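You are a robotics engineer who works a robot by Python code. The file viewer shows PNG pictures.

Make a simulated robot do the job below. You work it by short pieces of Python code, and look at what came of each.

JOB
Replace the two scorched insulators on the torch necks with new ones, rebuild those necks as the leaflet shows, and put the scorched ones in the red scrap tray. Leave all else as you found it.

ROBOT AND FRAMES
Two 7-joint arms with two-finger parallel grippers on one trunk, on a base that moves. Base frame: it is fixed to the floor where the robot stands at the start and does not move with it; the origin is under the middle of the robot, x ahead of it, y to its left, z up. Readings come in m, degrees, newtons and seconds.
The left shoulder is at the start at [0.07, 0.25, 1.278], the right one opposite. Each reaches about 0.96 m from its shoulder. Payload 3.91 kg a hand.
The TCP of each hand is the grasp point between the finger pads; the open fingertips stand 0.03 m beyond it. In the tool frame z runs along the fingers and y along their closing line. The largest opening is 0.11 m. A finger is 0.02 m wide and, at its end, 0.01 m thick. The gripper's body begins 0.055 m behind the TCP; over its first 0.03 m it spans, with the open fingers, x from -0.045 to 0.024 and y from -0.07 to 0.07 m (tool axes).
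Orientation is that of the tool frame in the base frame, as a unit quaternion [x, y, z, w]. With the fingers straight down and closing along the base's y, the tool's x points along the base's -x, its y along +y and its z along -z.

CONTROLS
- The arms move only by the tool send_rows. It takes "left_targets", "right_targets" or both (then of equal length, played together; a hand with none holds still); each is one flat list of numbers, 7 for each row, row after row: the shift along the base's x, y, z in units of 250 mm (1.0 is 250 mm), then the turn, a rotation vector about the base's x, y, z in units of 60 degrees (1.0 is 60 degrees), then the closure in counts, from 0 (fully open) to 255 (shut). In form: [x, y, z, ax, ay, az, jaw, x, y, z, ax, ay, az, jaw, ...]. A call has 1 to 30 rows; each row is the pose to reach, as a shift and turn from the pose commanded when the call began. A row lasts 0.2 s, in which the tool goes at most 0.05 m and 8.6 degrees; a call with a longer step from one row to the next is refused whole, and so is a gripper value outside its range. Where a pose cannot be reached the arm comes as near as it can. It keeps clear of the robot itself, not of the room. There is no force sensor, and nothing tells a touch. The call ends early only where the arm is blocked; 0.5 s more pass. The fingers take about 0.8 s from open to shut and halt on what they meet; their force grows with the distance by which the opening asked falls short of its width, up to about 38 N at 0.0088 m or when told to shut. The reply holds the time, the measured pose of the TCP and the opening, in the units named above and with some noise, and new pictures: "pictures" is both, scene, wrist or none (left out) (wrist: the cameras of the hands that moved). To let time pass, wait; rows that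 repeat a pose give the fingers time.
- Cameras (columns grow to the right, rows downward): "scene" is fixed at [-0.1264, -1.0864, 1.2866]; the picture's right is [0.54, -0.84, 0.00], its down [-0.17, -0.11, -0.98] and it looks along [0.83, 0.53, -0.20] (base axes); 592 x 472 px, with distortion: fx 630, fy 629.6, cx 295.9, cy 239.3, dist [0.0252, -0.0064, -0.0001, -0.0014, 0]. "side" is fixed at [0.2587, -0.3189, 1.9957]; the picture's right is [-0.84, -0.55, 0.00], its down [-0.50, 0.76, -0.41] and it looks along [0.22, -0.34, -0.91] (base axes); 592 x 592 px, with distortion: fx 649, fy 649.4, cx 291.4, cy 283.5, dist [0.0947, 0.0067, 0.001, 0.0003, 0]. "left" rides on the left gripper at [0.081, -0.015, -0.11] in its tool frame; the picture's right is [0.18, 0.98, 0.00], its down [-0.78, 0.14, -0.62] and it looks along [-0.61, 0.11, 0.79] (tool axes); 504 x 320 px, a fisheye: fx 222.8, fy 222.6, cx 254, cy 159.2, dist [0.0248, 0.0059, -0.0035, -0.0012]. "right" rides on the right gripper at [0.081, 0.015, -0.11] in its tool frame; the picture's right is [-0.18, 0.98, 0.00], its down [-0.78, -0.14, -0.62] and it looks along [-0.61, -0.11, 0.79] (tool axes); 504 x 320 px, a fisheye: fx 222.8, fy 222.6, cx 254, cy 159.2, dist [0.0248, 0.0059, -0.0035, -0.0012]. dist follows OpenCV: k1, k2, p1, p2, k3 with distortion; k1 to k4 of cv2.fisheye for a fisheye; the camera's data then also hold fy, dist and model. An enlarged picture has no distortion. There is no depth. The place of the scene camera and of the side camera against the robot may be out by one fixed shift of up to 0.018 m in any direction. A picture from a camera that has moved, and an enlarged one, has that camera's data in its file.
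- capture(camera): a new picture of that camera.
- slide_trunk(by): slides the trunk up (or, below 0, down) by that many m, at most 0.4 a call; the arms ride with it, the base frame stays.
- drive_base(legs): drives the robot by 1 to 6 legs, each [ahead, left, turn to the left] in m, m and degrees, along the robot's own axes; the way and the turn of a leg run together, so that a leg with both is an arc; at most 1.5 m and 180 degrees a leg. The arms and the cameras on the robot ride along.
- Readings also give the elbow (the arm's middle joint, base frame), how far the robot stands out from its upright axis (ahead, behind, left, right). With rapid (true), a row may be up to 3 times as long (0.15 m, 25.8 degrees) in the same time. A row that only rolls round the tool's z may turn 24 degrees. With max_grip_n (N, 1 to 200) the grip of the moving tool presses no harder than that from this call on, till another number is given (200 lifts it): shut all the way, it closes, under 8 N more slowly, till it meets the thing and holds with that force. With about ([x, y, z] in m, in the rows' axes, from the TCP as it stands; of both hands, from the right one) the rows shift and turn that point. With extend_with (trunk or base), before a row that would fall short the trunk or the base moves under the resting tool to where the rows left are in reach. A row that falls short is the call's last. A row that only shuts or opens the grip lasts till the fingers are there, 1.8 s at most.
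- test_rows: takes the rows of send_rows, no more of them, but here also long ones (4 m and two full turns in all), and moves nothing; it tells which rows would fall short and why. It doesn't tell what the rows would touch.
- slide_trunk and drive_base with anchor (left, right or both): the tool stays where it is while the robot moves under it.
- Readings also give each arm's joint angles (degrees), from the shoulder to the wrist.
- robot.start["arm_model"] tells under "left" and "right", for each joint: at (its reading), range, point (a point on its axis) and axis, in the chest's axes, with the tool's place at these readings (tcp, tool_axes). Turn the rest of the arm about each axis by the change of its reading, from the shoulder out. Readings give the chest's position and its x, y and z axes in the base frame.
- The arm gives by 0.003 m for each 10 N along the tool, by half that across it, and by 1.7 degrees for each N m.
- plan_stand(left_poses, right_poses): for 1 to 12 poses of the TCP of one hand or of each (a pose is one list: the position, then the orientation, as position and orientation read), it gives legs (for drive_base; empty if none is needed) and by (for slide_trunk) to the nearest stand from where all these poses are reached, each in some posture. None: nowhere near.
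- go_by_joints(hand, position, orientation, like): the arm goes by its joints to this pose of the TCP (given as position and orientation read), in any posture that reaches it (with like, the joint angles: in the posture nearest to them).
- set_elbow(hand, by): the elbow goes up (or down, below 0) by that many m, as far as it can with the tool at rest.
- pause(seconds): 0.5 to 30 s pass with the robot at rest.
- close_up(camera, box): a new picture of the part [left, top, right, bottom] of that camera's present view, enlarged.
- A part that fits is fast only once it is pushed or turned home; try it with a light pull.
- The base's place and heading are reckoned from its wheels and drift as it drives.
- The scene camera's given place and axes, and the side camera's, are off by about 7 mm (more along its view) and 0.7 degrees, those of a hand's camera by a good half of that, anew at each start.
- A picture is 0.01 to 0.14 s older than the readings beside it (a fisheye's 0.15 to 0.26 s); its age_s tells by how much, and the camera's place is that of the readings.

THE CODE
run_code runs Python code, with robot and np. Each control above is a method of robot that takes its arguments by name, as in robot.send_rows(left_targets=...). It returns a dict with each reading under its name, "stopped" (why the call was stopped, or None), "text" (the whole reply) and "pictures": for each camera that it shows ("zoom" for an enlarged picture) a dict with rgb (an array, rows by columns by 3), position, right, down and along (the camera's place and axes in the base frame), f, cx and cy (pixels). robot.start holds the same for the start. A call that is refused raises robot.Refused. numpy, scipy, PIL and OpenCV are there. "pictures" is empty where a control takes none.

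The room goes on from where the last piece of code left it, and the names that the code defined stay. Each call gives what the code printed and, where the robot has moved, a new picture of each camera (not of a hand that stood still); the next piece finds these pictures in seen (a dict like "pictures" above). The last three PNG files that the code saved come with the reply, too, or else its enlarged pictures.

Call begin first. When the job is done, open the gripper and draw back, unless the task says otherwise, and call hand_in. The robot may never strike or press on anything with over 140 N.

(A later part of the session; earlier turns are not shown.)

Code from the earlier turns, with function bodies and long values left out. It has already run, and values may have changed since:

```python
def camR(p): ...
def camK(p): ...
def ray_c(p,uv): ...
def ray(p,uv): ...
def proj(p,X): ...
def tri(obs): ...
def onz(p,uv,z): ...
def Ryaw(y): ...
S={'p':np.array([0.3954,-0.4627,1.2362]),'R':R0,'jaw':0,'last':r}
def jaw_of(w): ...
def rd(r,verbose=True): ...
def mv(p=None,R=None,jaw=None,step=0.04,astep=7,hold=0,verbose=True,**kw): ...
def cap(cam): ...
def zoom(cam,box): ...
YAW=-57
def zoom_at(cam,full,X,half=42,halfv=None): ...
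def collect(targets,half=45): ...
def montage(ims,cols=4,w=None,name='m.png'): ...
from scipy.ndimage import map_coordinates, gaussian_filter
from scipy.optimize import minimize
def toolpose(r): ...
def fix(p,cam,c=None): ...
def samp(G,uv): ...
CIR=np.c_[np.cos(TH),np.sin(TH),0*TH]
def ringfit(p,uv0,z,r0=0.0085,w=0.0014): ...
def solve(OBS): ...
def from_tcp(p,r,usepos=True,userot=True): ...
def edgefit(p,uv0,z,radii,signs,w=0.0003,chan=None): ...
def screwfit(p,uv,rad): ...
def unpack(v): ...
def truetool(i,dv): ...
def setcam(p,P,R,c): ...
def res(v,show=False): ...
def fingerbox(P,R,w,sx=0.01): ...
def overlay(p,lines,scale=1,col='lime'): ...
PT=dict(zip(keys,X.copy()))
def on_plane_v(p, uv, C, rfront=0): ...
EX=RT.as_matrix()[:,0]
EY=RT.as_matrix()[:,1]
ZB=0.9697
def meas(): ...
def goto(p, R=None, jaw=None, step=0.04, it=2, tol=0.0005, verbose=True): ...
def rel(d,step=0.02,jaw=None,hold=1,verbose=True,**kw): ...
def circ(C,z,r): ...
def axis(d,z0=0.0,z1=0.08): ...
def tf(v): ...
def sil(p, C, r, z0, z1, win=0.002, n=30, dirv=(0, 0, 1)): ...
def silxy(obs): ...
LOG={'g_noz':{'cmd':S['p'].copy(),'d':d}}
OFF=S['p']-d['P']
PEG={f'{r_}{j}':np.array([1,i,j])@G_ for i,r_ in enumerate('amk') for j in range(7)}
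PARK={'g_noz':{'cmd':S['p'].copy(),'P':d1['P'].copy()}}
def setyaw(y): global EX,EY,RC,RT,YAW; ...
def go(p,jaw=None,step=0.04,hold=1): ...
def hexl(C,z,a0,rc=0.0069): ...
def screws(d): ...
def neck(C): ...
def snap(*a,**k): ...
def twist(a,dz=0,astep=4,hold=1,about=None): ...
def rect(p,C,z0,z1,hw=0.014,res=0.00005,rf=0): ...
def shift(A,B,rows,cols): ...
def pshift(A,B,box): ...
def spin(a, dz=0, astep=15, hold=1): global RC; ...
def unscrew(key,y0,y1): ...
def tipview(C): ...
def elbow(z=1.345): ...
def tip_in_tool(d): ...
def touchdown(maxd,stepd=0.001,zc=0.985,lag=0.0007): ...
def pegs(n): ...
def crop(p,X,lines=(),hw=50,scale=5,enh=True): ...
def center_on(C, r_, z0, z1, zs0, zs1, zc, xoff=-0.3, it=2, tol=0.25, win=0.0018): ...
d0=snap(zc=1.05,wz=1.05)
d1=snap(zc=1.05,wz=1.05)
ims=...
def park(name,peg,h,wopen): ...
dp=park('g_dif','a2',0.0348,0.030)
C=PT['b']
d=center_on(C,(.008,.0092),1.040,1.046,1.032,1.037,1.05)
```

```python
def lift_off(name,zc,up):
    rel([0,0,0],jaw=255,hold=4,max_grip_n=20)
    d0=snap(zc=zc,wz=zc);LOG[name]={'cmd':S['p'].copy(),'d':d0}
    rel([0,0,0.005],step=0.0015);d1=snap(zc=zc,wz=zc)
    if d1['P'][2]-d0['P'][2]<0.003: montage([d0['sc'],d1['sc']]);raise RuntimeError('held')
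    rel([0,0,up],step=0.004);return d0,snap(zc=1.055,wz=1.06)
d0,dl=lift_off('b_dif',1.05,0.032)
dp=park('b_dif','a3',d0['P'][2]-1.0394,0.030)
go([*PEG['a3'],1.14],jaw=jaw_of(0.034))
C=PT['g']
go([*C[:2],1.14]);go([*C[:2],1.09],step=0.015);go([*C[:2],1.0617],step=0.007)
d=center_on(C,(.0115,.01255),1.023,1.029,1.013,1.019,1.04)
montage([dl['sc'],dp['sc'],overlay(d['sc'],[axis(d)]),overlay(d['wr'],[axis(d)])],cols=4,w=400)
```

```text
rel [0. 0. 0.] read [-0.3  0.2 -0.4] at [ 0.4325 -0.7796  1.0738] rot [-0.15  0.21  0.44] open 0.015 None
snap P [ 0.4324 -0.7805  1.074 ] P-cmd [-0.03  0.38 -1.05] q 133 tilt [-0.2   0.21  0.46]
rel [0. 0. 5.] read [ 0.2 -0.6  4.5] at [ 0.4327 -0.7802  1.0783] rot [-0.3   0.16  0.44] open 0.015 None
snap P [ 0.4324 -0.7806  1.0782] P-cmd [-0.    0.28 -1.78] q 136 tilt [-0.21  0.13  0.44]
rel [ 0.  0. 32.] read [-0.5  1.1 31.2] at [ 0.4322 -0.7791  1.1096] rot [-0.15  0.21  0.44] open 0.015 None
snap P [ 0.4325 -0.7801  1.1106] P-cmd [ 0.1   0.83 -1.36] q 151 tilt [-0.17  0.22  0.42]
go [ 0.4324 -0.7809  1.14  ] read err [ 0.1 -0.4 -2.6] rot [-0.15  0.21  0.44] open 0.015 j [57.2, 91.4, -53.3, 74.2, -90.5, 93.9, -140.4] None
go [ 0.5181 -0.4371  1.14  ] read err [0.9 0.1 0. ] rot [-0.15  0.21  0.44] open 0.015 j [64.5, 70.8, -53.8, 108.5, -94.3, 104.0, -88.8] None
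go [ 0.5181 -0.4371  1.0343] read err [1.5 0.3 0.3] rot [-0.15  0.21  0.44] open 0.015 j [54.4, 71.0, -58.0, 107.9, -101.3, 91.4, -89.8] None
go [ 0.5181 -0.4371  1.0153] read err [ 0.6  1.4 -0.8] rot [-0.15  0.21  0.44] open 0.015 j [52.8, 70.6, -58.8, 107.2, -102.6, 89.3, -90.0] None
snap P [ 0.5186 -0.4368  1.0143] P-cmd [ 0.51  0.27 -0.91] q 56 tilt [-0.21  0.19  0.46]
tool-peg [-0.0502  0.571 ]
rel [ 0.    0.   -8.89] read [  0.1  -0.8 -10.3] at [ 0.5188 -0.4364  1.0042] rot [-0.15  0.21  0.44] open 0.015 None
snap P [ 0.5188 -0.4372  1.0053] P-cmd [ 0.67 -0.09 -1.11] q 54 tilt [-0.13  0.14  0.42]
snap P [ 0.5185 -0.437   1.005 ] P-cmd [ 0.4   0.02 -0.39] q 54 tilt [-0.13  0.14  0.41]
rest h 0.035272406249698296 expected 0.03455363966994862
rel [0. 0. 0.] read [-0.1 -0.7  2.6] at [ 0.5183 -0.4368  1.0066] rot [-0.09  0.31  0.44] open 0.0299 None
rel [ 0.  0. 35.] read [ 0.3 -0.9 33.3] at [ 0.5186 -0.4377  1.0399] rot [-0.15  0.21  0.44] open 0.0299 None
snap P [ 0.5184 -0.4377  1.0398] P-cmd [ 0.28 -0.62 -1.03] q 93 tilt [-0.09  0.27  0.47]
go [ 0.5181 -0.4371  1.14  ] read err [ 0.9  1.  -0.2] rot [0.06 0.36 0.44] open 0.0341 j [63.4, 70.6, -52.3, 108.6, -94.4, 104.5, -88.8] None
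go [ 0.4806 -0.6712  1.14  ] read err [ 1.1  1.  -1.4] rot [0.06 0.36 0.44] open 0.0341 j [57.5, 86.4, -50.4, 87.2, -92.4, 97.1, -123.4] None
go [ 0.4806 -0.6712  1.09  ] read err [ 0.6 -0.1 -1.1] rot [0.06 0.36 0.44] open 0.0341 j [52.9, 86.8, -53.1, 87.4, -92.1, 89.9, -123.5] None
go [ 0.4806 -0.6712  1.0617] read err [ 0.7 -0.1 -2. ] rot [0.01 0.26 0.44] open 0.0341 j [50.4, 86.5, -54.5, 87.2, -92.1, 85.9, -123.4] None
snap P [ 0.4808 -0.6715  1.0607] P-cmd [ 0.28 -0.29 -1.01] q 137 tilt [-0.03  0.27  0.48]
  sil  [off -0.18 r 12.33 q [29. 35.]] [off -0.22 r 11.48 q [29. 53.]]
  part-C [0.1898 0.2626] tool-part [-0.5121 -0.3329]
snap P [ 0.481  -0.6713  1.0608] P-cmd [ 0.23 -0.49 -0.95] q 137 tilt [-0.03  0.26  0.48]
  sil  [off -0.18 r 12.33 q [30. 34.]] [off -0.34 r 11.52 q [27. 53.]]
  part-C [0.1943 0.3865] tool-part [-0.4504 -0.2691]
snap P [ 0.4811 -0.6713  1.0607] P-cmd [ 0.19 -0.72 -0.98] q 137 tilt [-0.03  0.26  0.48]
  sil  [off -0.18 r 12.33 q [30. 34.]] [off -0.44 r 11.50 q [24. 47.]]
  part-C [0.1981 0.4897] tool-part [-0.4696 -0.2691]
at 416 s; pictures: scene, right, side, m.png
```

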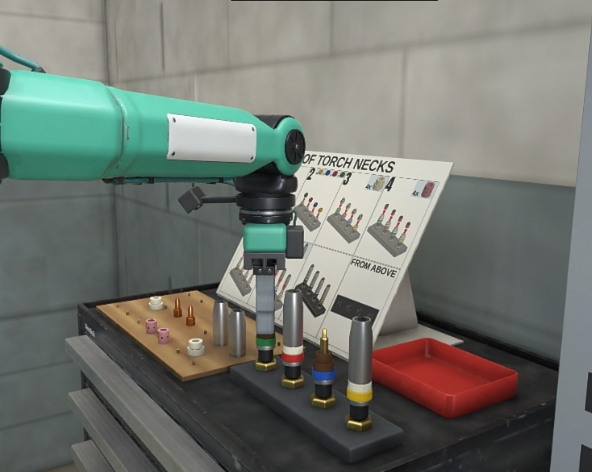

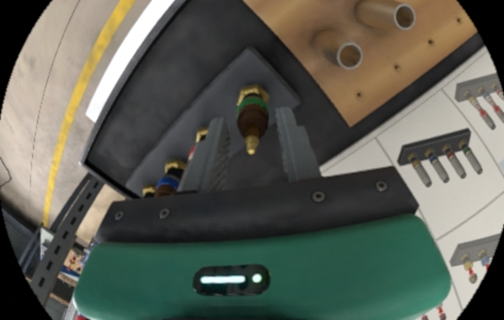

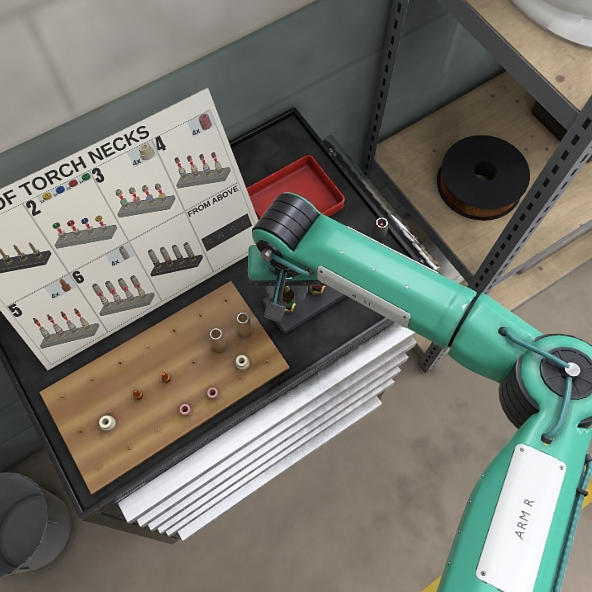

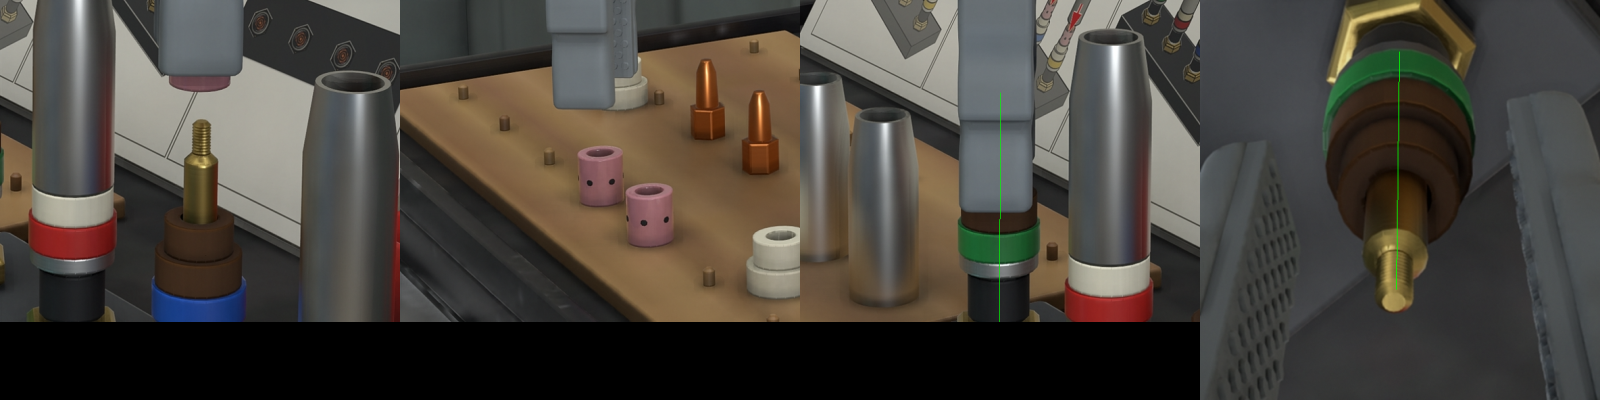

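```python
d0,dl=lift_off('g_old',1.04,0.050)
montage([d0['sc'],dl['sc'],overlay(dl['wr'],[axis(dl)])],cols=3,w=480)
```

```text
rel [0. 0. 0.] read [ 0.   0.2 -0.1] at [ 0.4812 -0.6712  1.0598] rot [-0.16 -0.05 -0.07] open 0.0174 None
snap P [ 0.4809 -0.6713  1.0607] P-cmd [ 0.04 -0.71 -1.01] q 124 tilt [-0.15  0.02  0.02]
rel [0. 0. 5.] read [-1.3 -0.1  6. ] at [ 0.4799 -0.6713  1.0658] rot [-0.16 -0.05 -0.07] open 0.0174 None
snap P [ 0.4806 -0.6714  1.0657] P-cmd [-0.23 -0.87 -1.04] q 129 tilt [-0.18 -0.06 -0.05]
rel [ 0.  0. 50.] read [ 1.4  0.7 50.1] at [ 0.4813 -0.6706  1.1159] rot [0.16 0.05 0.03] open 0.0174 None
snap P [ 0.4812 -0.671   1.116 ] P-cmd [ 0.31 -0.45 -0.68] q 143 tilt [0.07 0.02 0.05]
at 424 s; pictures: scene, right, side, m.png
```

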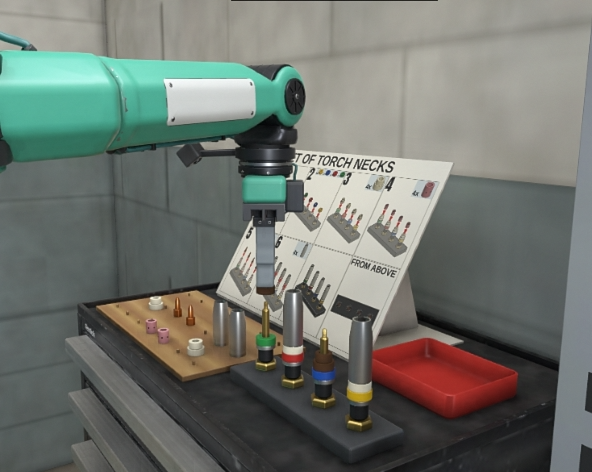

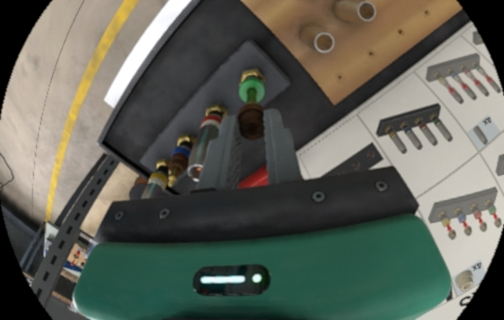

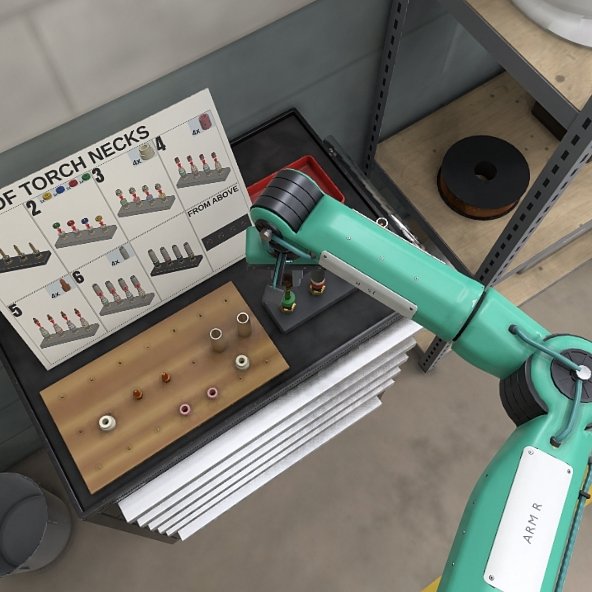

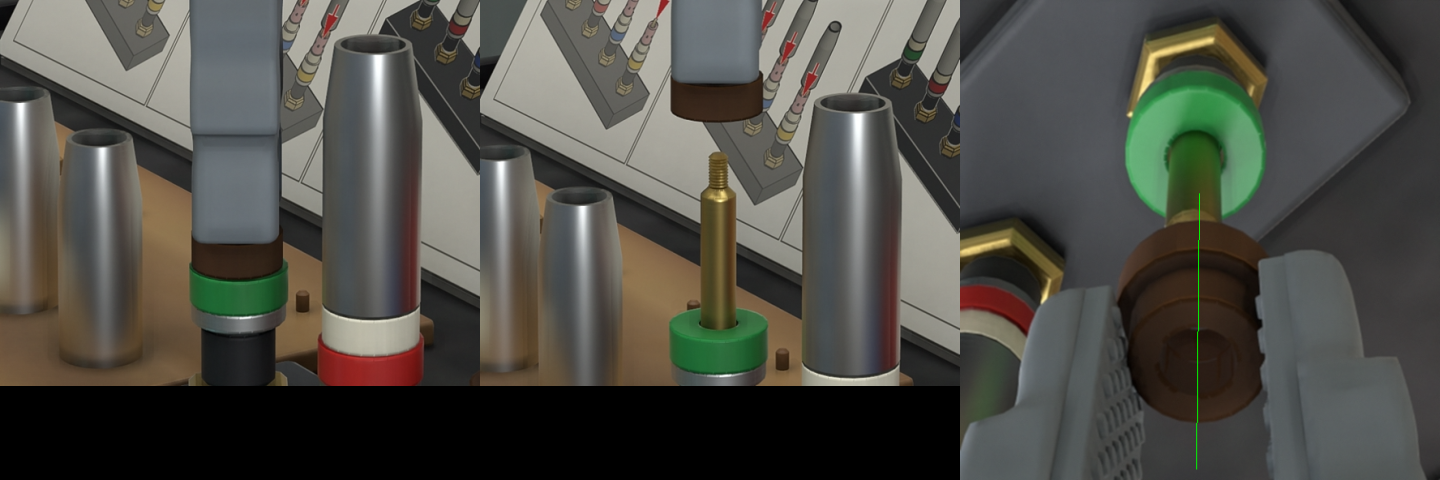

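```python
ZT=1.155
def park(name,peg,h,wopen):
    go([*(S['p']-OFF)[:2],ZT]);go([*PEG[peg],ZT]);elbow(1.30);go([*PEG[peg],ZB+h+0.03]);go([*PEG[peg],ZB+h+0.011],step=0.006)
    d=snap(zc=0.985,wz=0.985);e=tf(d['P'][:2]-PEG[peg]);print('tool-peg',e)
    if np.abs(e).max()>2: raise RuntimeError('off')
    rel([0,0,ZB+h+0.0012-d['P'][2]],step=0.003)
    d=touchdown(0.003);print('rest h',d['P'][2]-ZB,'expected',h)
    if abs(d['P'][2]-ZB-h)>0.002: raise RuntimeError('height')
    rel([0,0,0.0005],verbose=False)
    PARK[name]={'cmd':S['p'].copy(),'P':d['P'].copy(),'yaw':YAW}
    rel([0,0,0],jaw=jaw_of(wopen),hold=2);rel([0,0,0.035],step=0.01)
    return snap(zc=0.985,wz=0.985)
dp=park('g_old','a4',d0['P'][2]-1.0214,0.034)
go([*PEG['a4'],1.14])
C=PT['b']
go([*C[:2],1.14]);go([*C[:2],1.09],step=0.015);go([*C[:2],1.0617],step=0.007)
d=center_on(C,(.0115,.01255),1.023,1.029,1.013,1.019,1.04,it=1,tol=0.3)
montage([dp['sc'],overlay(d['sc'],[axis(d)]),overlay(d['wr'],[axis(d)])],cols=4,w=400)
```

```text
go [ 0.4809 -0.6706  1.155 ] read err [ 0.2 -0.  -1.4] rot [0.16 0.05 0.03] open 0.0174 j [57.3, 86.3, -47.8, 87.3, -92.5, 99.2, -123.0] None
go [ 0.5379 -0.3919  1.155 ] read err [-1.   1.  -1.1] rot [0.16 0.05 0.03] open 0.0174 j [68.2, 64.4, -55.5, 108.1, -94.7, 106.5, -82.8] None
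elbow [0.2433, -0.6106, 1.2726] [78.8, 66.6, -68.8, 108.0, -91.1, 101.6, -82.6] [0.537, -0.3912, 1.1539]
go [ 0.5379 -0.3919  1.039 ] read err [-0.1  0.3 -1.2] rot [0.16 0.05 0.03] open 0.0174 j [67.9, 66.7, -73.0, 107.3, -99.4, 89.1, -83.7] None
go [ 0.5379 -0.3919  1.02  ] read err [ 0.9  0.4 -2.1] rot [0.05 0.1  0.03] open 0.0174 j [66.3, 66.3, -73.6, 106.7, -100.7, 87.2, -83.7] None
snap P [ 0.5385 -0.3923  1.0193] P-cmd [ 0.64 -0.35 -0.72] q 59 tilt [ 0.04 -0.01  0.07]
tool-peg [-0.6418  0.3507]
rel [ 0.    0.   -9.08] read [-0.2  0.4 -8.8] at [ 0.5384 -0.391   1.0093] rot [0.16 0.05 0.03] open 0.0174 None
snap P [ 0.5378 -0.3917  1.0099] P-cmd [-0.05  0.17 -0.99] q 51 tilt [ 0.05 -0.03  0.05]
snap P [ 0.5378 -0.3918  1.0099] P-cmd [-0.03  0.1  -0.05] q 50 tilt [ 0.05 -0.03  0.04]
rest h 0.04016561538880126 expected 0.0392925934252657
rel [0. 0. 0.] read [ 0.6 -0.2 -0.3] at [ 0.5389 -0.3913  1.009 ] rot [ 0.26 -0.01  0.03] open 0.0346 None
rel [ 0.  0. 35.] read [-0.9  0.1 35.8] at [ 0.538  -0.3912  1.0448] rot [ 0.26 -0.01  0.03] open 0.0346 None
snap P [ 0.538  -0.3918  1.0443] P-cmd [ 0.11  0.09 -1.15] q 95 tilt [0.15 0.02 0.06]
go [ 0.5379 -0.3919  1.14  ] read err [ 1.7 -1.  -0.5] rot [0.16 0.05 0.03] open 0.0346 j [77.1, 66.7, -68.7, 108.0, -92.1, 100.2, -82.8] None
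go [ 0.4324 -0.7809  1.14  ] read err [ 1.1  2.6 -1. ] rot [ 0.26 -0.01  0.03] open 0.0346 j [68.6, 91.3, -64.0, 74.2, -90.7, 94.3, -140.0] None
go [ 0.4324 -0.7809  1.09  ] read err [-0.1 -0.1 -0.2] rot [0.21 0.15 0.03] open 0.0346 j [64.1, 91.4, -67.5, 74.2, -88.5, 86.7, -140.1] None
go [ 0.4324 -0.7809  1.0617] read err [ 1.5 -0.3 -1.6] rot [ 0.26 -0.01  0.03] open 0.0346 j [61.7, 90.9, -69.2, 73.8, -87.4, 82.7, -140.2] None
snap P [ 0.4326 -0.781   1.061 ] P-cmd [ 0.16 -0.12 -0.65] q 134 tilt [ 0.14 -0.01  0.1 ]
  sil  [off -0.02 r 12.45 q [22. 11.]] [off 0.26 r 11.68 q [24. 47.]]
  part-C [ 0.0357 -0.258 ] tool-part [-0.1557  0.3831]
snap P [ 0.4324 -0.7812  1.0612] P-cmd [ 0.2   0.09 -0.55] q 133 tilt [ 0.14 -0.01  0.1 ]
  sil  [off -0.02 r 12.45 q [22. 11.]] [off 0.40 r 11.70 q [25. 47.]]
  part-C [ 0.0442 -0.399 ] tool-part [-0.154   0.2872]
at 445 s; pictures: scene, right, side, m.png
```

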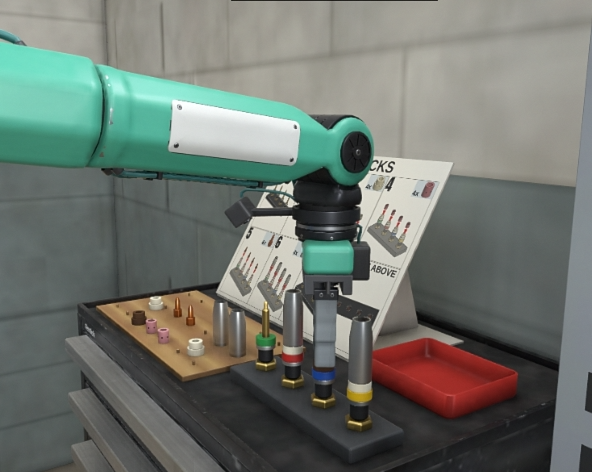

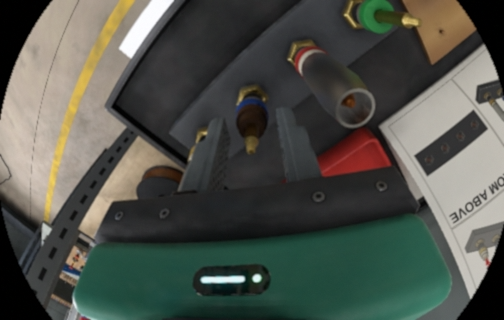

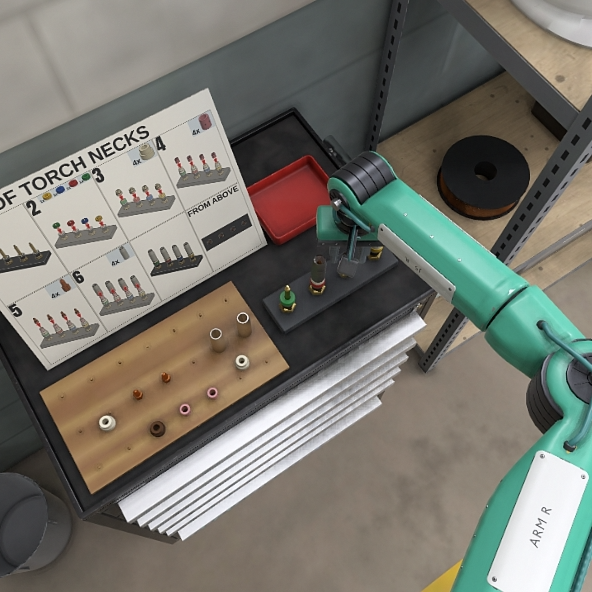

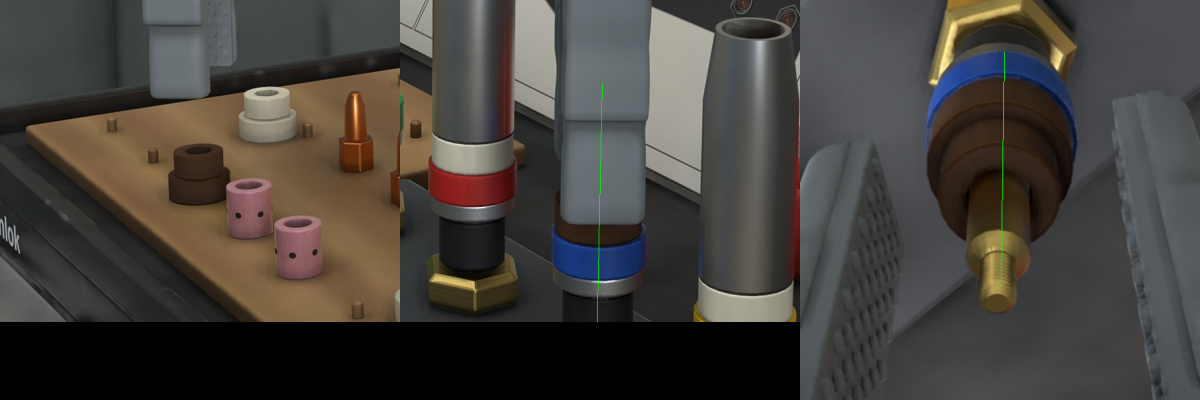

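```python
d0,dl=lift_off('b_old',1.04,0.050)
dp=park('b_old','a5',d0['P'][2]-1.0214+0.0005,0.034)
go([*PEG['a5'],1.08])
C=PT['i2']
go([*C[:2],1.08]);go([*C[:2],1.04],step=0.015);go([*C[:2],ZB+0.0393+0.001],step=0.007)
d=center_on(C,(.0115,.0115),ZB+.0015,ZB+.007,ZB+.001,ZB+.004,0.985,it=1,tol=0.3)
montage([dl['sc'],dp['sc'],overlay(d['sc'],[axis(d),circ(d['xy'],ZB,.0115)]),overlay(d['wr'],[axis(d),circ(d['xy'],ZB+.018,.0092),circ(d['xy'],ZB+.018,.005)])],cols=4,w=440)
```

```text
rel [0. 0. 0.] read [-1.   0.   0.2] at [ 0.4327 -0.7813  1.0607] rot [0.   0.   0.03] open 0.0176 None
snap P [ 0.4322 -0.7812  1.0611] P-cmd [ 0.05  0.01 -0.62] q 121 tilt [0.03 0.01 0.07]
rel [0. 0. 5.] read [0.4 1.  4. ] at [ 0.4331 -0.7802  1.0647] rot [0.05 0.1  0.03] open 0.0176 None
snap P [ 0.4323 -0.7811  1.0656] P-cmd [ 0.14  0.19 -1.14] q 122 tilt [-0.02  0.05  0.09]
rel [ 0.  0. 50.] read [-2.  -0.5 50.4] at [ 0.4311 -0.7807  1.1151] rot [0.05 0.1  0.03] open 0.0176 None
snap P [ 0.4321 -0.7812  1.1156] P-cmd [-0.09  0.06 -1.06] q 151 tilt [-0.02  0.05  0.04]
go [ 0.4322 -0.7812  1.155 ] read err [ 0.8  0.6 -0.9] rot [0.05 0.1  0.03] open 0.0176 j [67.4, 91.0, -60.3, 73.9, -91.7, 96.7, -140.1] None
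go [ 0.5576 -0.3467  1.155 ] read err [ 0.2  1.2 -0.7] rot [0.05 0.1  0.03] open 0.0176 j [75.9, 58.9, -64.0, 106.4, -93.4, 105.2, -77.7] None
elbow [0.2836, -0.5877, 1.2791] [83.9, 60.5, -74.9, 106.4, -90.4, 100.1, -77.6] [0.5577, -0.3457, 1.154]
go [ 0.5576 -0.3467  1.0399] read err [-0.6  0.3 -2.3] rot [0.   0.   0.03] open 0.0176 j [73.3, 60.7, -78.8, 105.9, -99.0, 88.8, -78.5] None
go [ 0.5576 -0.3467  1.0209] read err [ 0.6  1.1 -1.6] rot [0.05 0.1  0.03] open 0.0175 j [71.7, 60.4, -79.4, 105.2, -100.3, 87.0, -78.8] None
snap P [ 0.5581 -0.3468  1.0198] P-cmd [ 0.47 -0.09 -1.07] q 58 tilt [-0.04  0.04  0.05]
tool-peg [-0.33   0.344]
rel [ 0.    0.   -8.73] read [-1.2  0.3 -8.7] at [ 0.5569 -0.3454  1.0106] rot [0.05 0.1  0.03] open 0.0175 None
snap P [ 0.5576 -0.3466  1.011 ] P-cmd [ 0.    0.14 -1.19] q 52 tilt [-0.06  0.02  0.07]
snap P [ 0.5576 -0.3466  1.0109] P-cmd [-0.01  0.15 -0.24] q 52 tilt [-0.06  0.02  0.07]
rest h 0.04121661187198766 expected 0.04018294402130135
rel [0. 0. 0.] read [ 2.  -0.8  0. ] at [ 0.5589 -0.3463  1.0105] rot [0.21 0.15 0.03] open 0.0341 None
rel [ 0.  0. 35.] read [-2.   0.5 34.8] at [ 0.5569 -0.3458  1.0453] rot [0.05 0.1  0.03] open 0.0341 None
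snap P [ 0.5578 -0.3469  1.0457] P-cmd [ 0.2  -0.14 -0.97] q 97 tilt [0.07 0.14 0.03]
go [ 0.5576 -0.3467  1.08  ] read err [-0.1  0.2 -1.4] rot [0.05 0.1  0.03] open 0.0341 j [77.4, 61.0, -77.8, 106.4, -95.7, 92.6, -78.3] None
go [ 0.6093 -0.356   1.08  ] read err [-0.5  0.2 -1.1] rot [0.21 0.15 0.03] open 0.0341 j [78.1, 56.1, -77.6, 96.0, -96.4, 93.1, -84.0] None
go [ 0.6093 -0.356   1.04  ] read err [-0.4 -0.1 -1. ] rot [-0.1   0.05 -0.07] open 0.0341 j [74.7, 55.9, -78.7, 95.4, -98.8, 89.3, -84.3] None
go [ 0.6093 -0.356   1.01  ] read err [ 0.8  2.4 -0.8] rot [ 0.05  0.1  -0.07] open 0.0341 j [72.3, 55.3, -79.6, 94.3, -100.4, 86.5, -84.6] None
snap P [ 0.6098 -0.3563  1.0089] P-cmd [ 0.53 -0.37 -1.13] q 90 tilt [-0.04  0.01 -0.01]
  sil  [off 0.22 r 11.44 q [15. 21.]] [off 0.62 r 11.40 q [44. 69.]]
  part-C [-0.3799 -0.7115] tool-part [-0.2326  0.9372]
snap P [ 0.6088 -0.3567  1.0091] P-cmd [ 0.3  -0.19 -0.93] q 94 tilt [ 0.03  0.08 -0.  ]
  sil  [off 0.26 r 11.44 q [12. 18.]] [off 0.18 r 11.48 q [45. 55.]]
  part-C [-0.3194 -0.2451] tool-part [-0.0271 -0.5706]
at 472 s; pictures: scene, right, side, m.png
```

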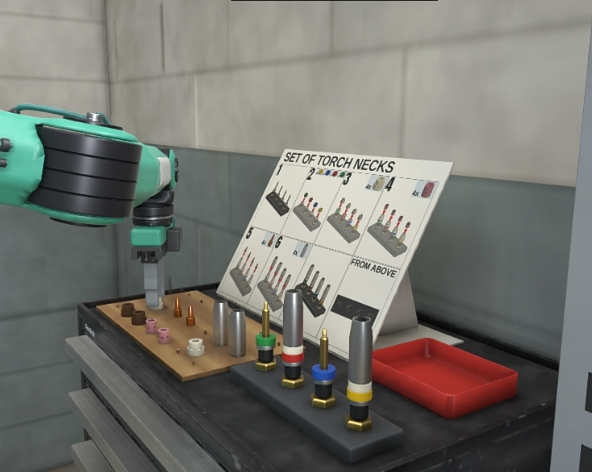

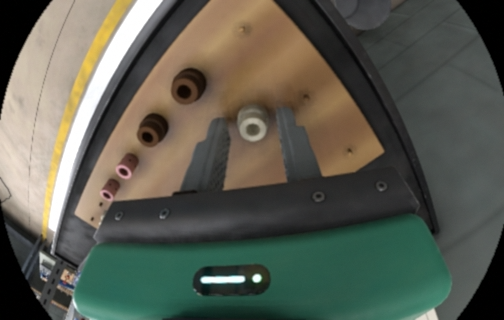

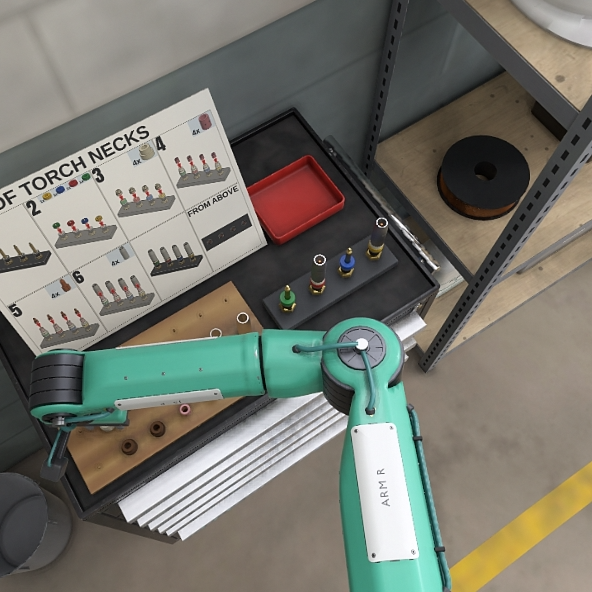

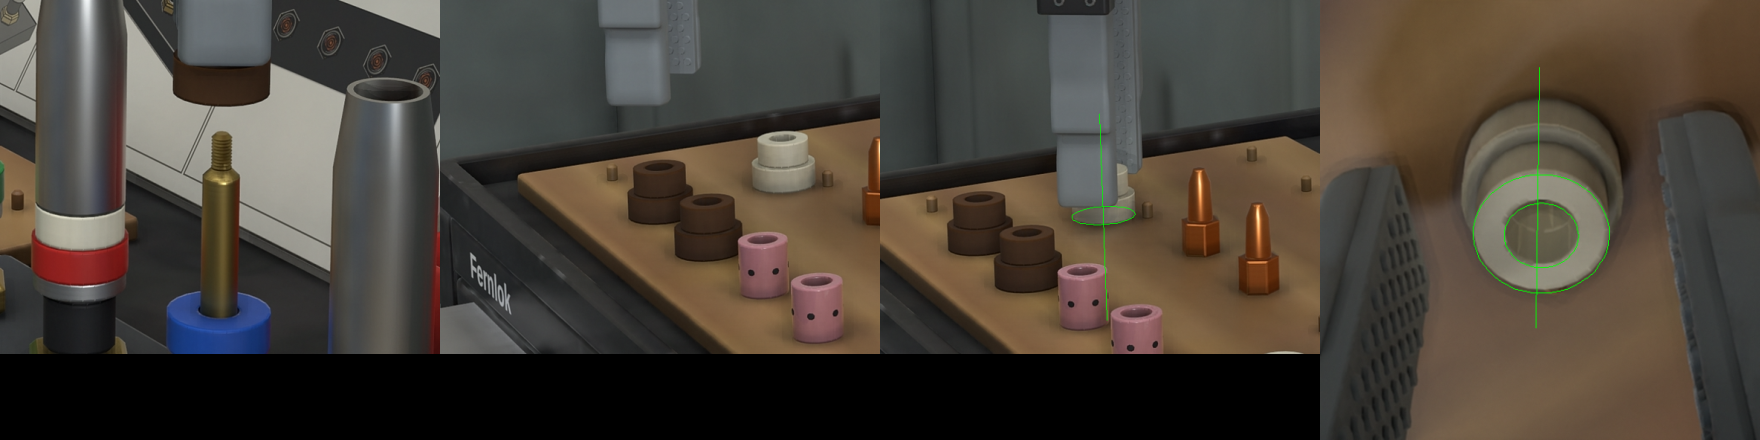

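```python
rel(EY*0.0004,verbose=False)
rel([0,0,0],jaw=255,hold=4,max_grip_n=20)
d0=snap(zc=0.985,wz=0.985);H=d0['P'][2]-ZB;print('hang',H)
rel([0,0,0.02],step=0.005);go([*C[:2],ZT])
def offs(d,C,H,held,tgt):
    # held: (r scene, dz0, dz1, r wrist, dz0, dz1) above the held part's underside; tgt: (r,z0,z1) scene, (r,z0,z1) wrist
    zb=d['P'][2]-H;A=d['P']+d['R'][:,2]*H
    a=silxy([(d['sc'],A,held[0],zb+held[1],zb+held[2],0.0016),(d['wr'],A,held[3],zb+held[4],zb+held[5],0.0016)])
    b=silxy([(d['sc'],C,*tgt[0],0.0016),(d['wr'],C,*tgt[1],0.0016)])
    e=tf(a-b);print('  held-tool',tf(a-A[:2]),'target-C',tf(b-C[:2]),'HELD-TARGET',e,'underside z',round(zb,4));d['a']=a;d['b']=b;d['zb']=zb;return e
C=PT['b']
go([*C[:2],ZT]);go([*C[:2],1.0652+0.006+H+0.001],step=0.01)
d=snap(zc=1.055,wz=1.06)
INS=(.0115,.002,.006,.0115,.002,.007);SP=((.0045,1.028,1.05),(.0045,1.024,1.036))
e=offs(d,C,H,INS,SP)
montage([overlay(d['sc'],[circ(d['a'],d['zb'],.0115),circ(d['b'],1.0214,.0045)]),overlay(d['wr'],[circ(d['a'],d['zb'],.0115),circ(d['a'],d['zb']+.018,.005),circ(d['b'],1.0214,.0045)])],cols=2)
```

```text
rel [0. 0. 0.] read [2.8 0.  0.5] at [ 0.6108 -0.3558  1.0089] rot [-0.1   0.05 -0.07] open 0.0165 None
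snap P [ 0.6097 -0.3565  1.0095] P-cmd [ 0.83 -0.22 -0.51] q 59 tilt [-0.13  0.08 -0.  ]
hang 0.039789212028850995
rel [ 0.  0. 20.] read [-2.5  0.6 19.4] at [ 0.6083 -0.3552  1.0283] rot [-0.1   0.05 -0.07] open 0.0165 None
go [ 0.6093 -0.356   1.155 ] read err [-0.6  1.2 -0.4] rot [-0.1   0.05 -0.07] open 0.0165 j [85.1, 55.7, -75.4, 95.8, -91.9, 100.7, -83.5] None
go [ 0.4324 -0.7809  1.155 ] read err [ 0.6  0.2 -2.2] rot [-0.1   0.05 -0.07] open 0.0165 j [77.8, 90.9, -70.5, 74.0, -92.0, 96.9, -140.0] None
go [ 0.4324 -0.7809  1.112 ] read err [-1.3 -0.1 -1.3] rot [-0.1   0.05 -0.07] open 0.0165 j [73.8, 91.5, -73.3, 74.5, -89.8, 90.4, -139.9] None
snap P [ 0.4319 -0.781   1.1111] P-cmd [-0.48 -0.04 -0.85] q 150 tilt [-0.09  0.08  0.02]
  sil  [off -0.74 r 11.48 q [42. 61.]] [off -0.84 r 11.14 q [10. 11.]]
  sil  [off -0.04 r 4.46 q [34. 42.]] [off 0.16 r 4.46 q [23. 24.]]
  held-tool [0.6813 0.9968] target-C [ 0.0494 -0.1533] HELD-TARGET [0.8327 0.6385] underside z 1.0714
at 483 s; pictures: scene, right, side, m.png
```

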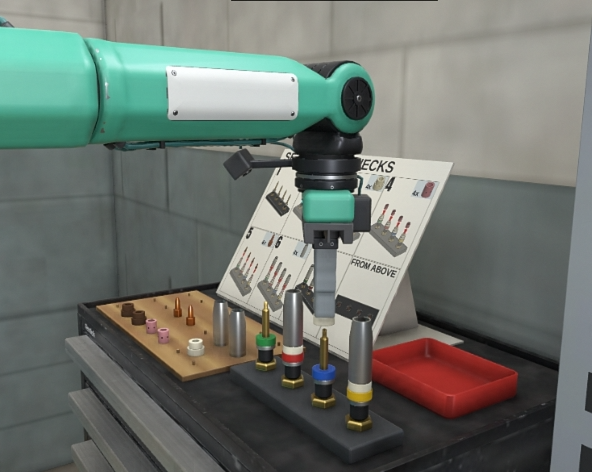

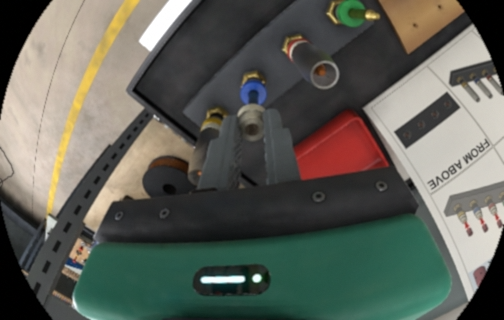

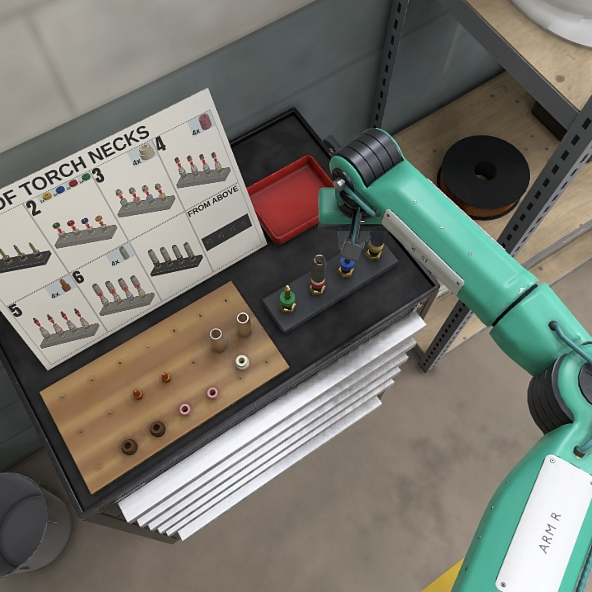

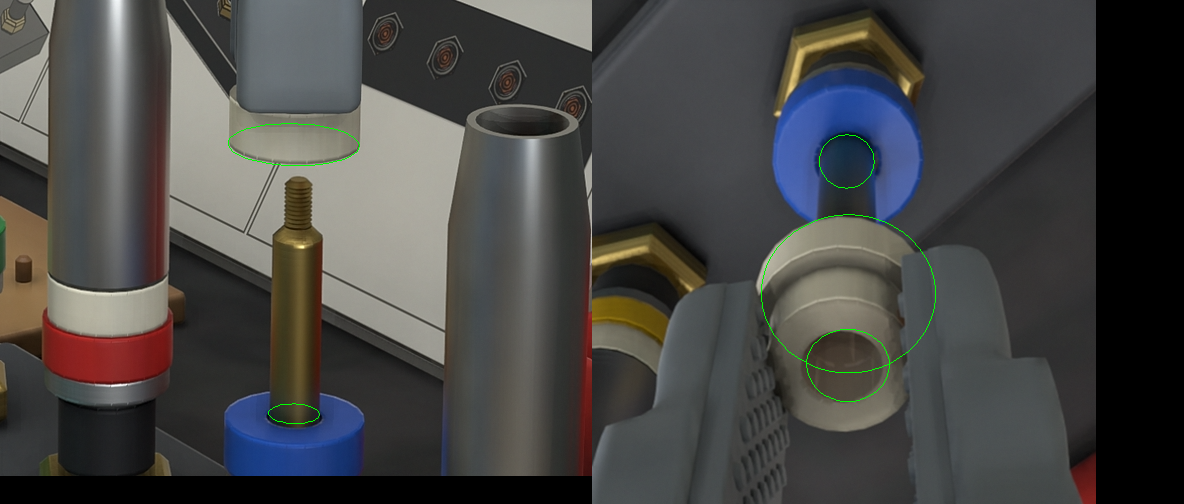

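```python
def colfit(p,C,z,r,w=0.00025,arc=None):
    img=gaussian_filter(p['rgb'].astype(float),(0.8,0.8,0));ci=CIR if arc is None else CIR[arc(CIR)]
    def f(v):
        X=np.array([C[0]+v[0]/1e3,C[1]+v[1]/1e3,z]);a=proj(p,X+(v[2]/1e3-w)*ci);b=proj(p,X+(v[2]/1e3+w)*ci)
        g=np.linalg.norm(np.stack([samp(img[...,c],a)-samp(img[...,c],b) for c in range(3)],1),axis=1);return -np.mean(np.sqrt(g))+2*max(0,abs(v[2]-r*1e3)-0.25)
    g=min((f([a,b,r*1e3]),a,b) for a in np.arange(-1.6,1.7,0.4) for b in np.arange(-1.6,1.7,0.4));x0=np.array([g[1],g[2],r*1e3])
    o=minimize(f,x0,method='Nelder-Mead',options={'initial_simplex':x0+np.vstack([np.zeros(3),np.eye(3)*.2])})
    return np.array([C[0]+o.x[0]/1e3,C[1]+o.x[1]/1e3]),o.x[2],o.fun**2
def lat(p,C):
    nv=np.array(C[:2])-p['position'][:2];nv/=np.linalg.norm(nv);return np.array([nv[1],-nv[0]])
def offs(d,C,H,held,tgt):
    # held: (r, dz0, dz1) outline in the scene, (r, dz) top bore in the hand picture
    zb=d['P'][2]-H;A=d['P']+d['R'][:,2]*H
    m,rr,t,q=sil(d['sc'],A,held[0],zb+held[1],zb+held[2],0.0016);xy,r2,q2=colfit(d['wr'],A,zb+held[4],held[3]);t2=lat(d['wr'],A)
    a=np.linalg.solve([t[:2],t2],[t[:2]@A[:2]+m/1e3,t2@xy]);print(f'  held r {rr:.2f} q {q}; bore r {r2:.2f} q {q2:.0f} bore-a',tf(xy-a))
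    b=silxy([(d['sc'],C,*tgt[0],0.0016),(d['wr'],C,*tgt[1],0.0016)])
    e=tf(a-b);print('  held-tool',tf(a-A[:2]),'target-C',tf(b-C[:2]),'HELD-TARGET',e,'underside z',round(zb,4));d['a']=a;d['b']=b;d['zb']=zb;d['bore']=xy;return e
INS=(.0115,.002,.006,.005,.018)
e=offs(d,C,H,INS,SP)
rel(np.r_[-(EX*e[0]+EY*e[1])[:2]/1e3,-0.004],step=0.002)
d=snap(zc=1.055,wz=1.06);e=offs(d,C,H,INS,SP)
montage([overlay(d['sc'],[circ(d['a'],d['zb'],.0115),circ(d['b'],1.0214,.0045)]),overlay(d['wr'],[circ(d['bore'],d['zb']+.018,.005),circ(d['b'],1.0214,.0045)])],cols=2)
```

```text
held r 11.48 q [42. 61.]; bore r 4.93 q 51 bore-a [0.0271 0.0055]
  sil  [off -0.04 r 4.46 q [34. 42.]] [off 0.16 r 4.46 q [23. 24.]]
  held-tool [0.7284 0.2147] target-C [ 0.0494 -0.1533] HELD-TARGET [ 0.8799 -0.1436] underside z 1.0714
rel [ 0.6  -0.66 -4.  ] read [ 2.7  0.8 -3.6] at [ 0.434  -0.7804  1.107 ] rot [-0.1   0.05 -0.07] open 0.0165 None
snap P [ 0.4334 -0.7813  1.1071] P-cmd [ 0.44  0.24 -0.84] q 145 tilt [-0.07  0.09  0.01]
  held r 11.48 q [36. 69.]; bore r 4.92 q 55 bore-a [0.0605 0.0124]
  sil  [off -0.04 r 4.46 q [35. 42.]] [off 0.40 r 4.46 q [21. 22.]]
  held-tool [0.6475 0.2218] target-C [ 0.064  -0.3954] HELD-TARGET [-0.3425  1.1804] underside z 1.0674
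at 485 s; pictures: scene, right, side, m.png
```

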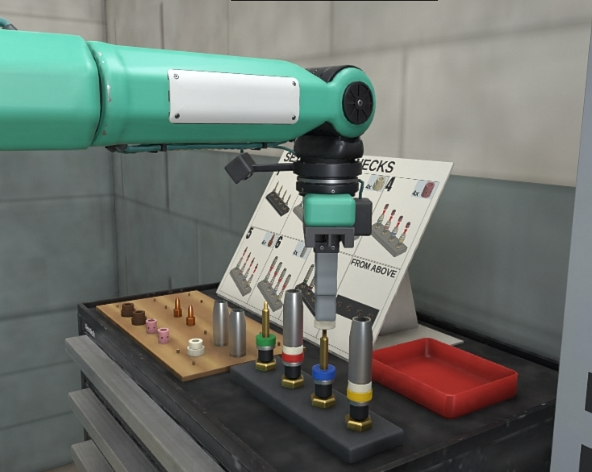

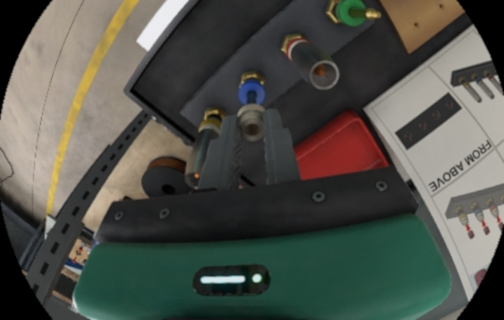

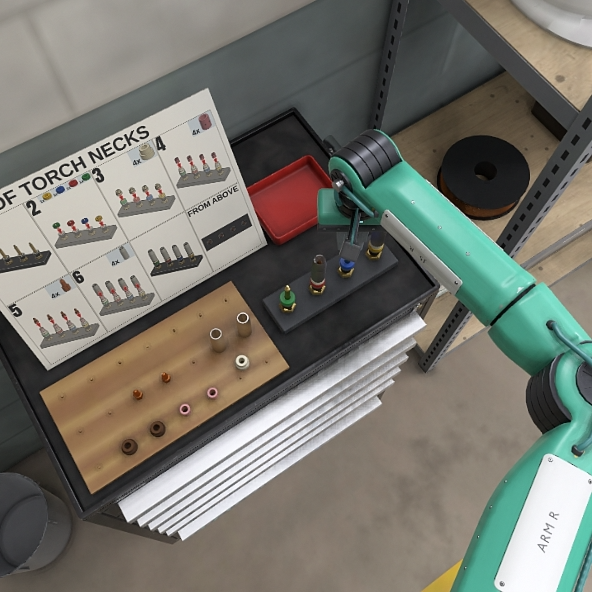

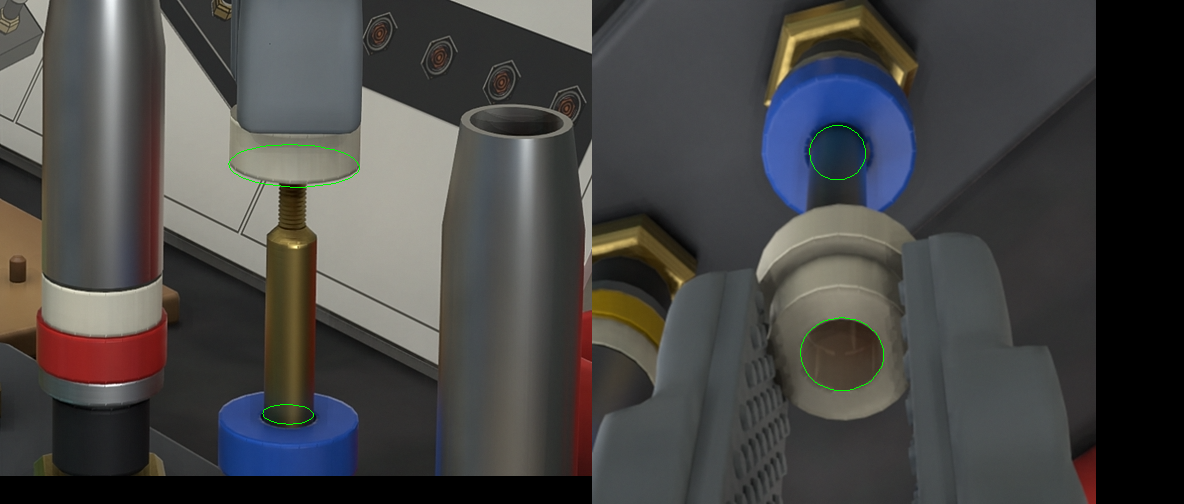

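```python
def trim(e,dz,g=0.7,step=0.002): return rel(np.r_[-(EX*e[0]+EY*e[1])[:2]*g/1e3,dz],step=step)
trim(e,-0.005);d=snap(zc=1.05,wz=1.05);e=offs(d,C,H,INS,((.0045,1.028,1.05),(.0045,1.023,1.030)))
trim(e,-0.004);d=snap(zc=1.05,wz=1.05);e=offs(d,C,H,INS,((.0045,1.028,1.048),(.0045,1.023,1.028)))
montage([d['sc'],overlay(d['wr'],[circ(d['bore'],d['zb']+.018,.005),circ(d['b'],1.0214,.0045)])],cols=2,w=450)
```

```text
rel [-0.82 -0.25 -5.  ] read [-1.  -1.4 -5.7] at [ 0.433  -0.7817  1.1013] rot [-0.1   0.05 -0.07] open 0.0165 None
snap P [ 0.4321 -0.782   1.1026] P-cmd [-0.07 -0.2  -0.38] q 144 tilt [-0.11  0.09 -0.05]
  held r 11.48 q [31. 62.]; bore r 4.93 q 51 bore-a [-0.1011 -0.0209]
  sil  [off -0.04 r 4.46 q [35. 42.]] [off 0.02 r 4.52 q [19. 20.]]
  held-tool [0.7638 0.2867] target-C [ 0.0408 -0.0124] HELD-TARGET [-0.077  -0.6413] underside z 1.0628
rel [ 0.35  0.29 -4.  ] read [-1.8  0.7 -4.5] at [ 0.4313 -0.781   1.0968] rot [-0.1   0.05 -0.07] open 0.0165 None
snap P [ 0.4322 -0.7817  1.0979] P-cmd [-0.35 -0.15 -1.11] q 140 tilt [-0.06  0.11 -0.05]
  held r 11.48 q [34. 65.]; bore r 4.92 q 56 bore-a [0.0869 0.0179]
  sil  [off -0.04 r 4.46 q [29. 39.]] [off 0.40 r 4.78 q [21. 22.]]
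  held-tool [0.6082 0.2111] target-C [ 0.064  -0.3951] HELD-TARGET [ 0.0286 -0.0844] underside z 1.0581
at 488 s; pictures: scene, right, side, m.png
```

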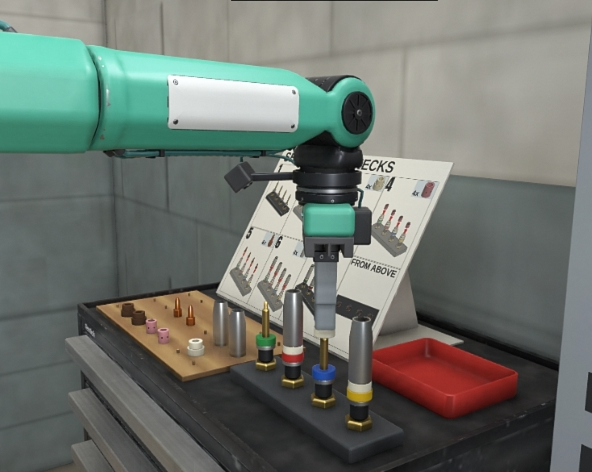

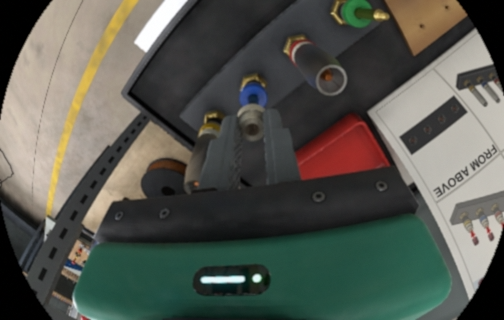

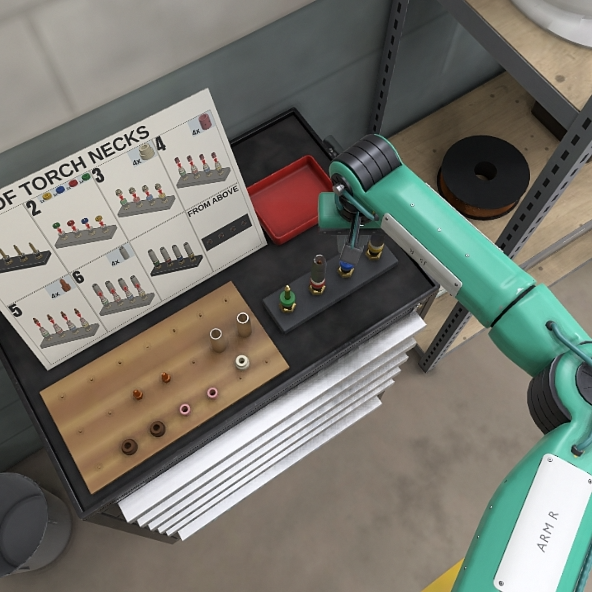

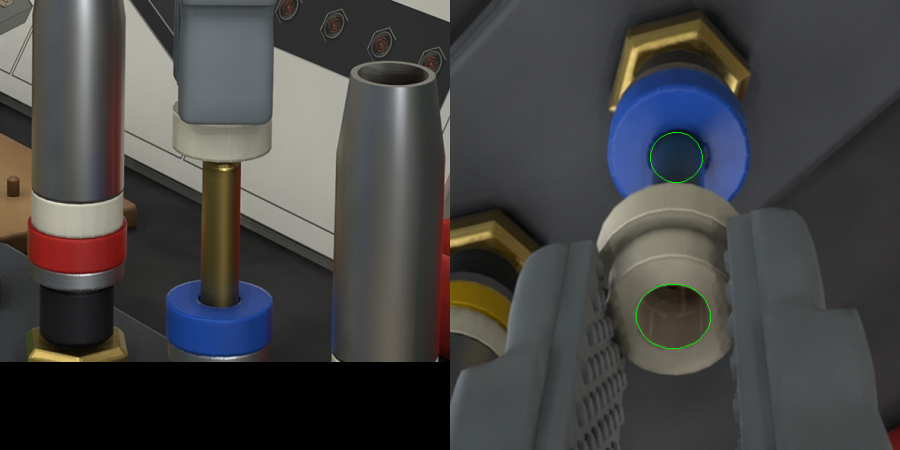

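```python
def slide(d,H,zseat,stages=(0.008,0.012),zc=1.04):
    for st in list(stages)+[None]:
        left=d['P'][2]-H-zseat-0.0015
        if left<=0.0002:break
        dz=left if st is None else min(st,left);z0=d['P'][2]
        rel([0,0,-dz],step=0.002,verbose=False);d=snap(zc=zc,wz=zc)
        if d['P'][2]-(z0-dz)>0.0018: montage([d['sc'],d['wr']]);raise RuntimeError('lag')
    d=touchdown(0.004,zc=zc,lag=0.001);print('underside',d['P'][2]-H,'seat',zseat);return d
d=slide(d,H,1.0214)
montage([d['sc'],d['wr']],cols=2,w=450)
```

```text
snap P [ 0.4326 -0.7814  1.0906] P-cmd [ 0.12  0.16 -0.42] q 139 tilt [-0.09  0.09  0.02]
snap P [ 0.4323 -0.7818  1.0782] P-cmd [-0.21 -0.3  -0.82] q 132 tilt [-0.1   0.03 -0.01]
snap P [ 0.433  -0.7814  1.0624] P-cmd [ 0.46  0.11 -1.1 ] q 124 tilt [-0.1   0.04  0.02]
snap P [ 0.433  -0.7814  1.0625] P-cmd [ 0.46  0.11 -1.03] q 124 tilt [-0.1   0.04  0.02]
snap P [ 0.4331 -0.7817  1.0621] P-cmd [ 0.59 -0.14 -0.41] q 121 tilt [-0.06  0.11  0.02]
snap P [ 0.4327 -0.7818  1.0605] P-cmd [ 0.22 -0.31 -0.98] q 123 tilt [-0.11  0.07  0.01]
snap P [ 0.4326 -0.7815  1.0601] P-cmd [ 0.05 -0.01 -0.36] q 124 tilt [-0.13  0.07  0.  ]
snap P [ 0.4326 -0.7817  1.0601] P-cmd [ 0.08 -0.14  0.58] q 119 tilt [-0.03  0.    0.13]
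underside 1.020297699567433 seat 1.0214
at 499 s; pictures: scene, right, side, m.png
```

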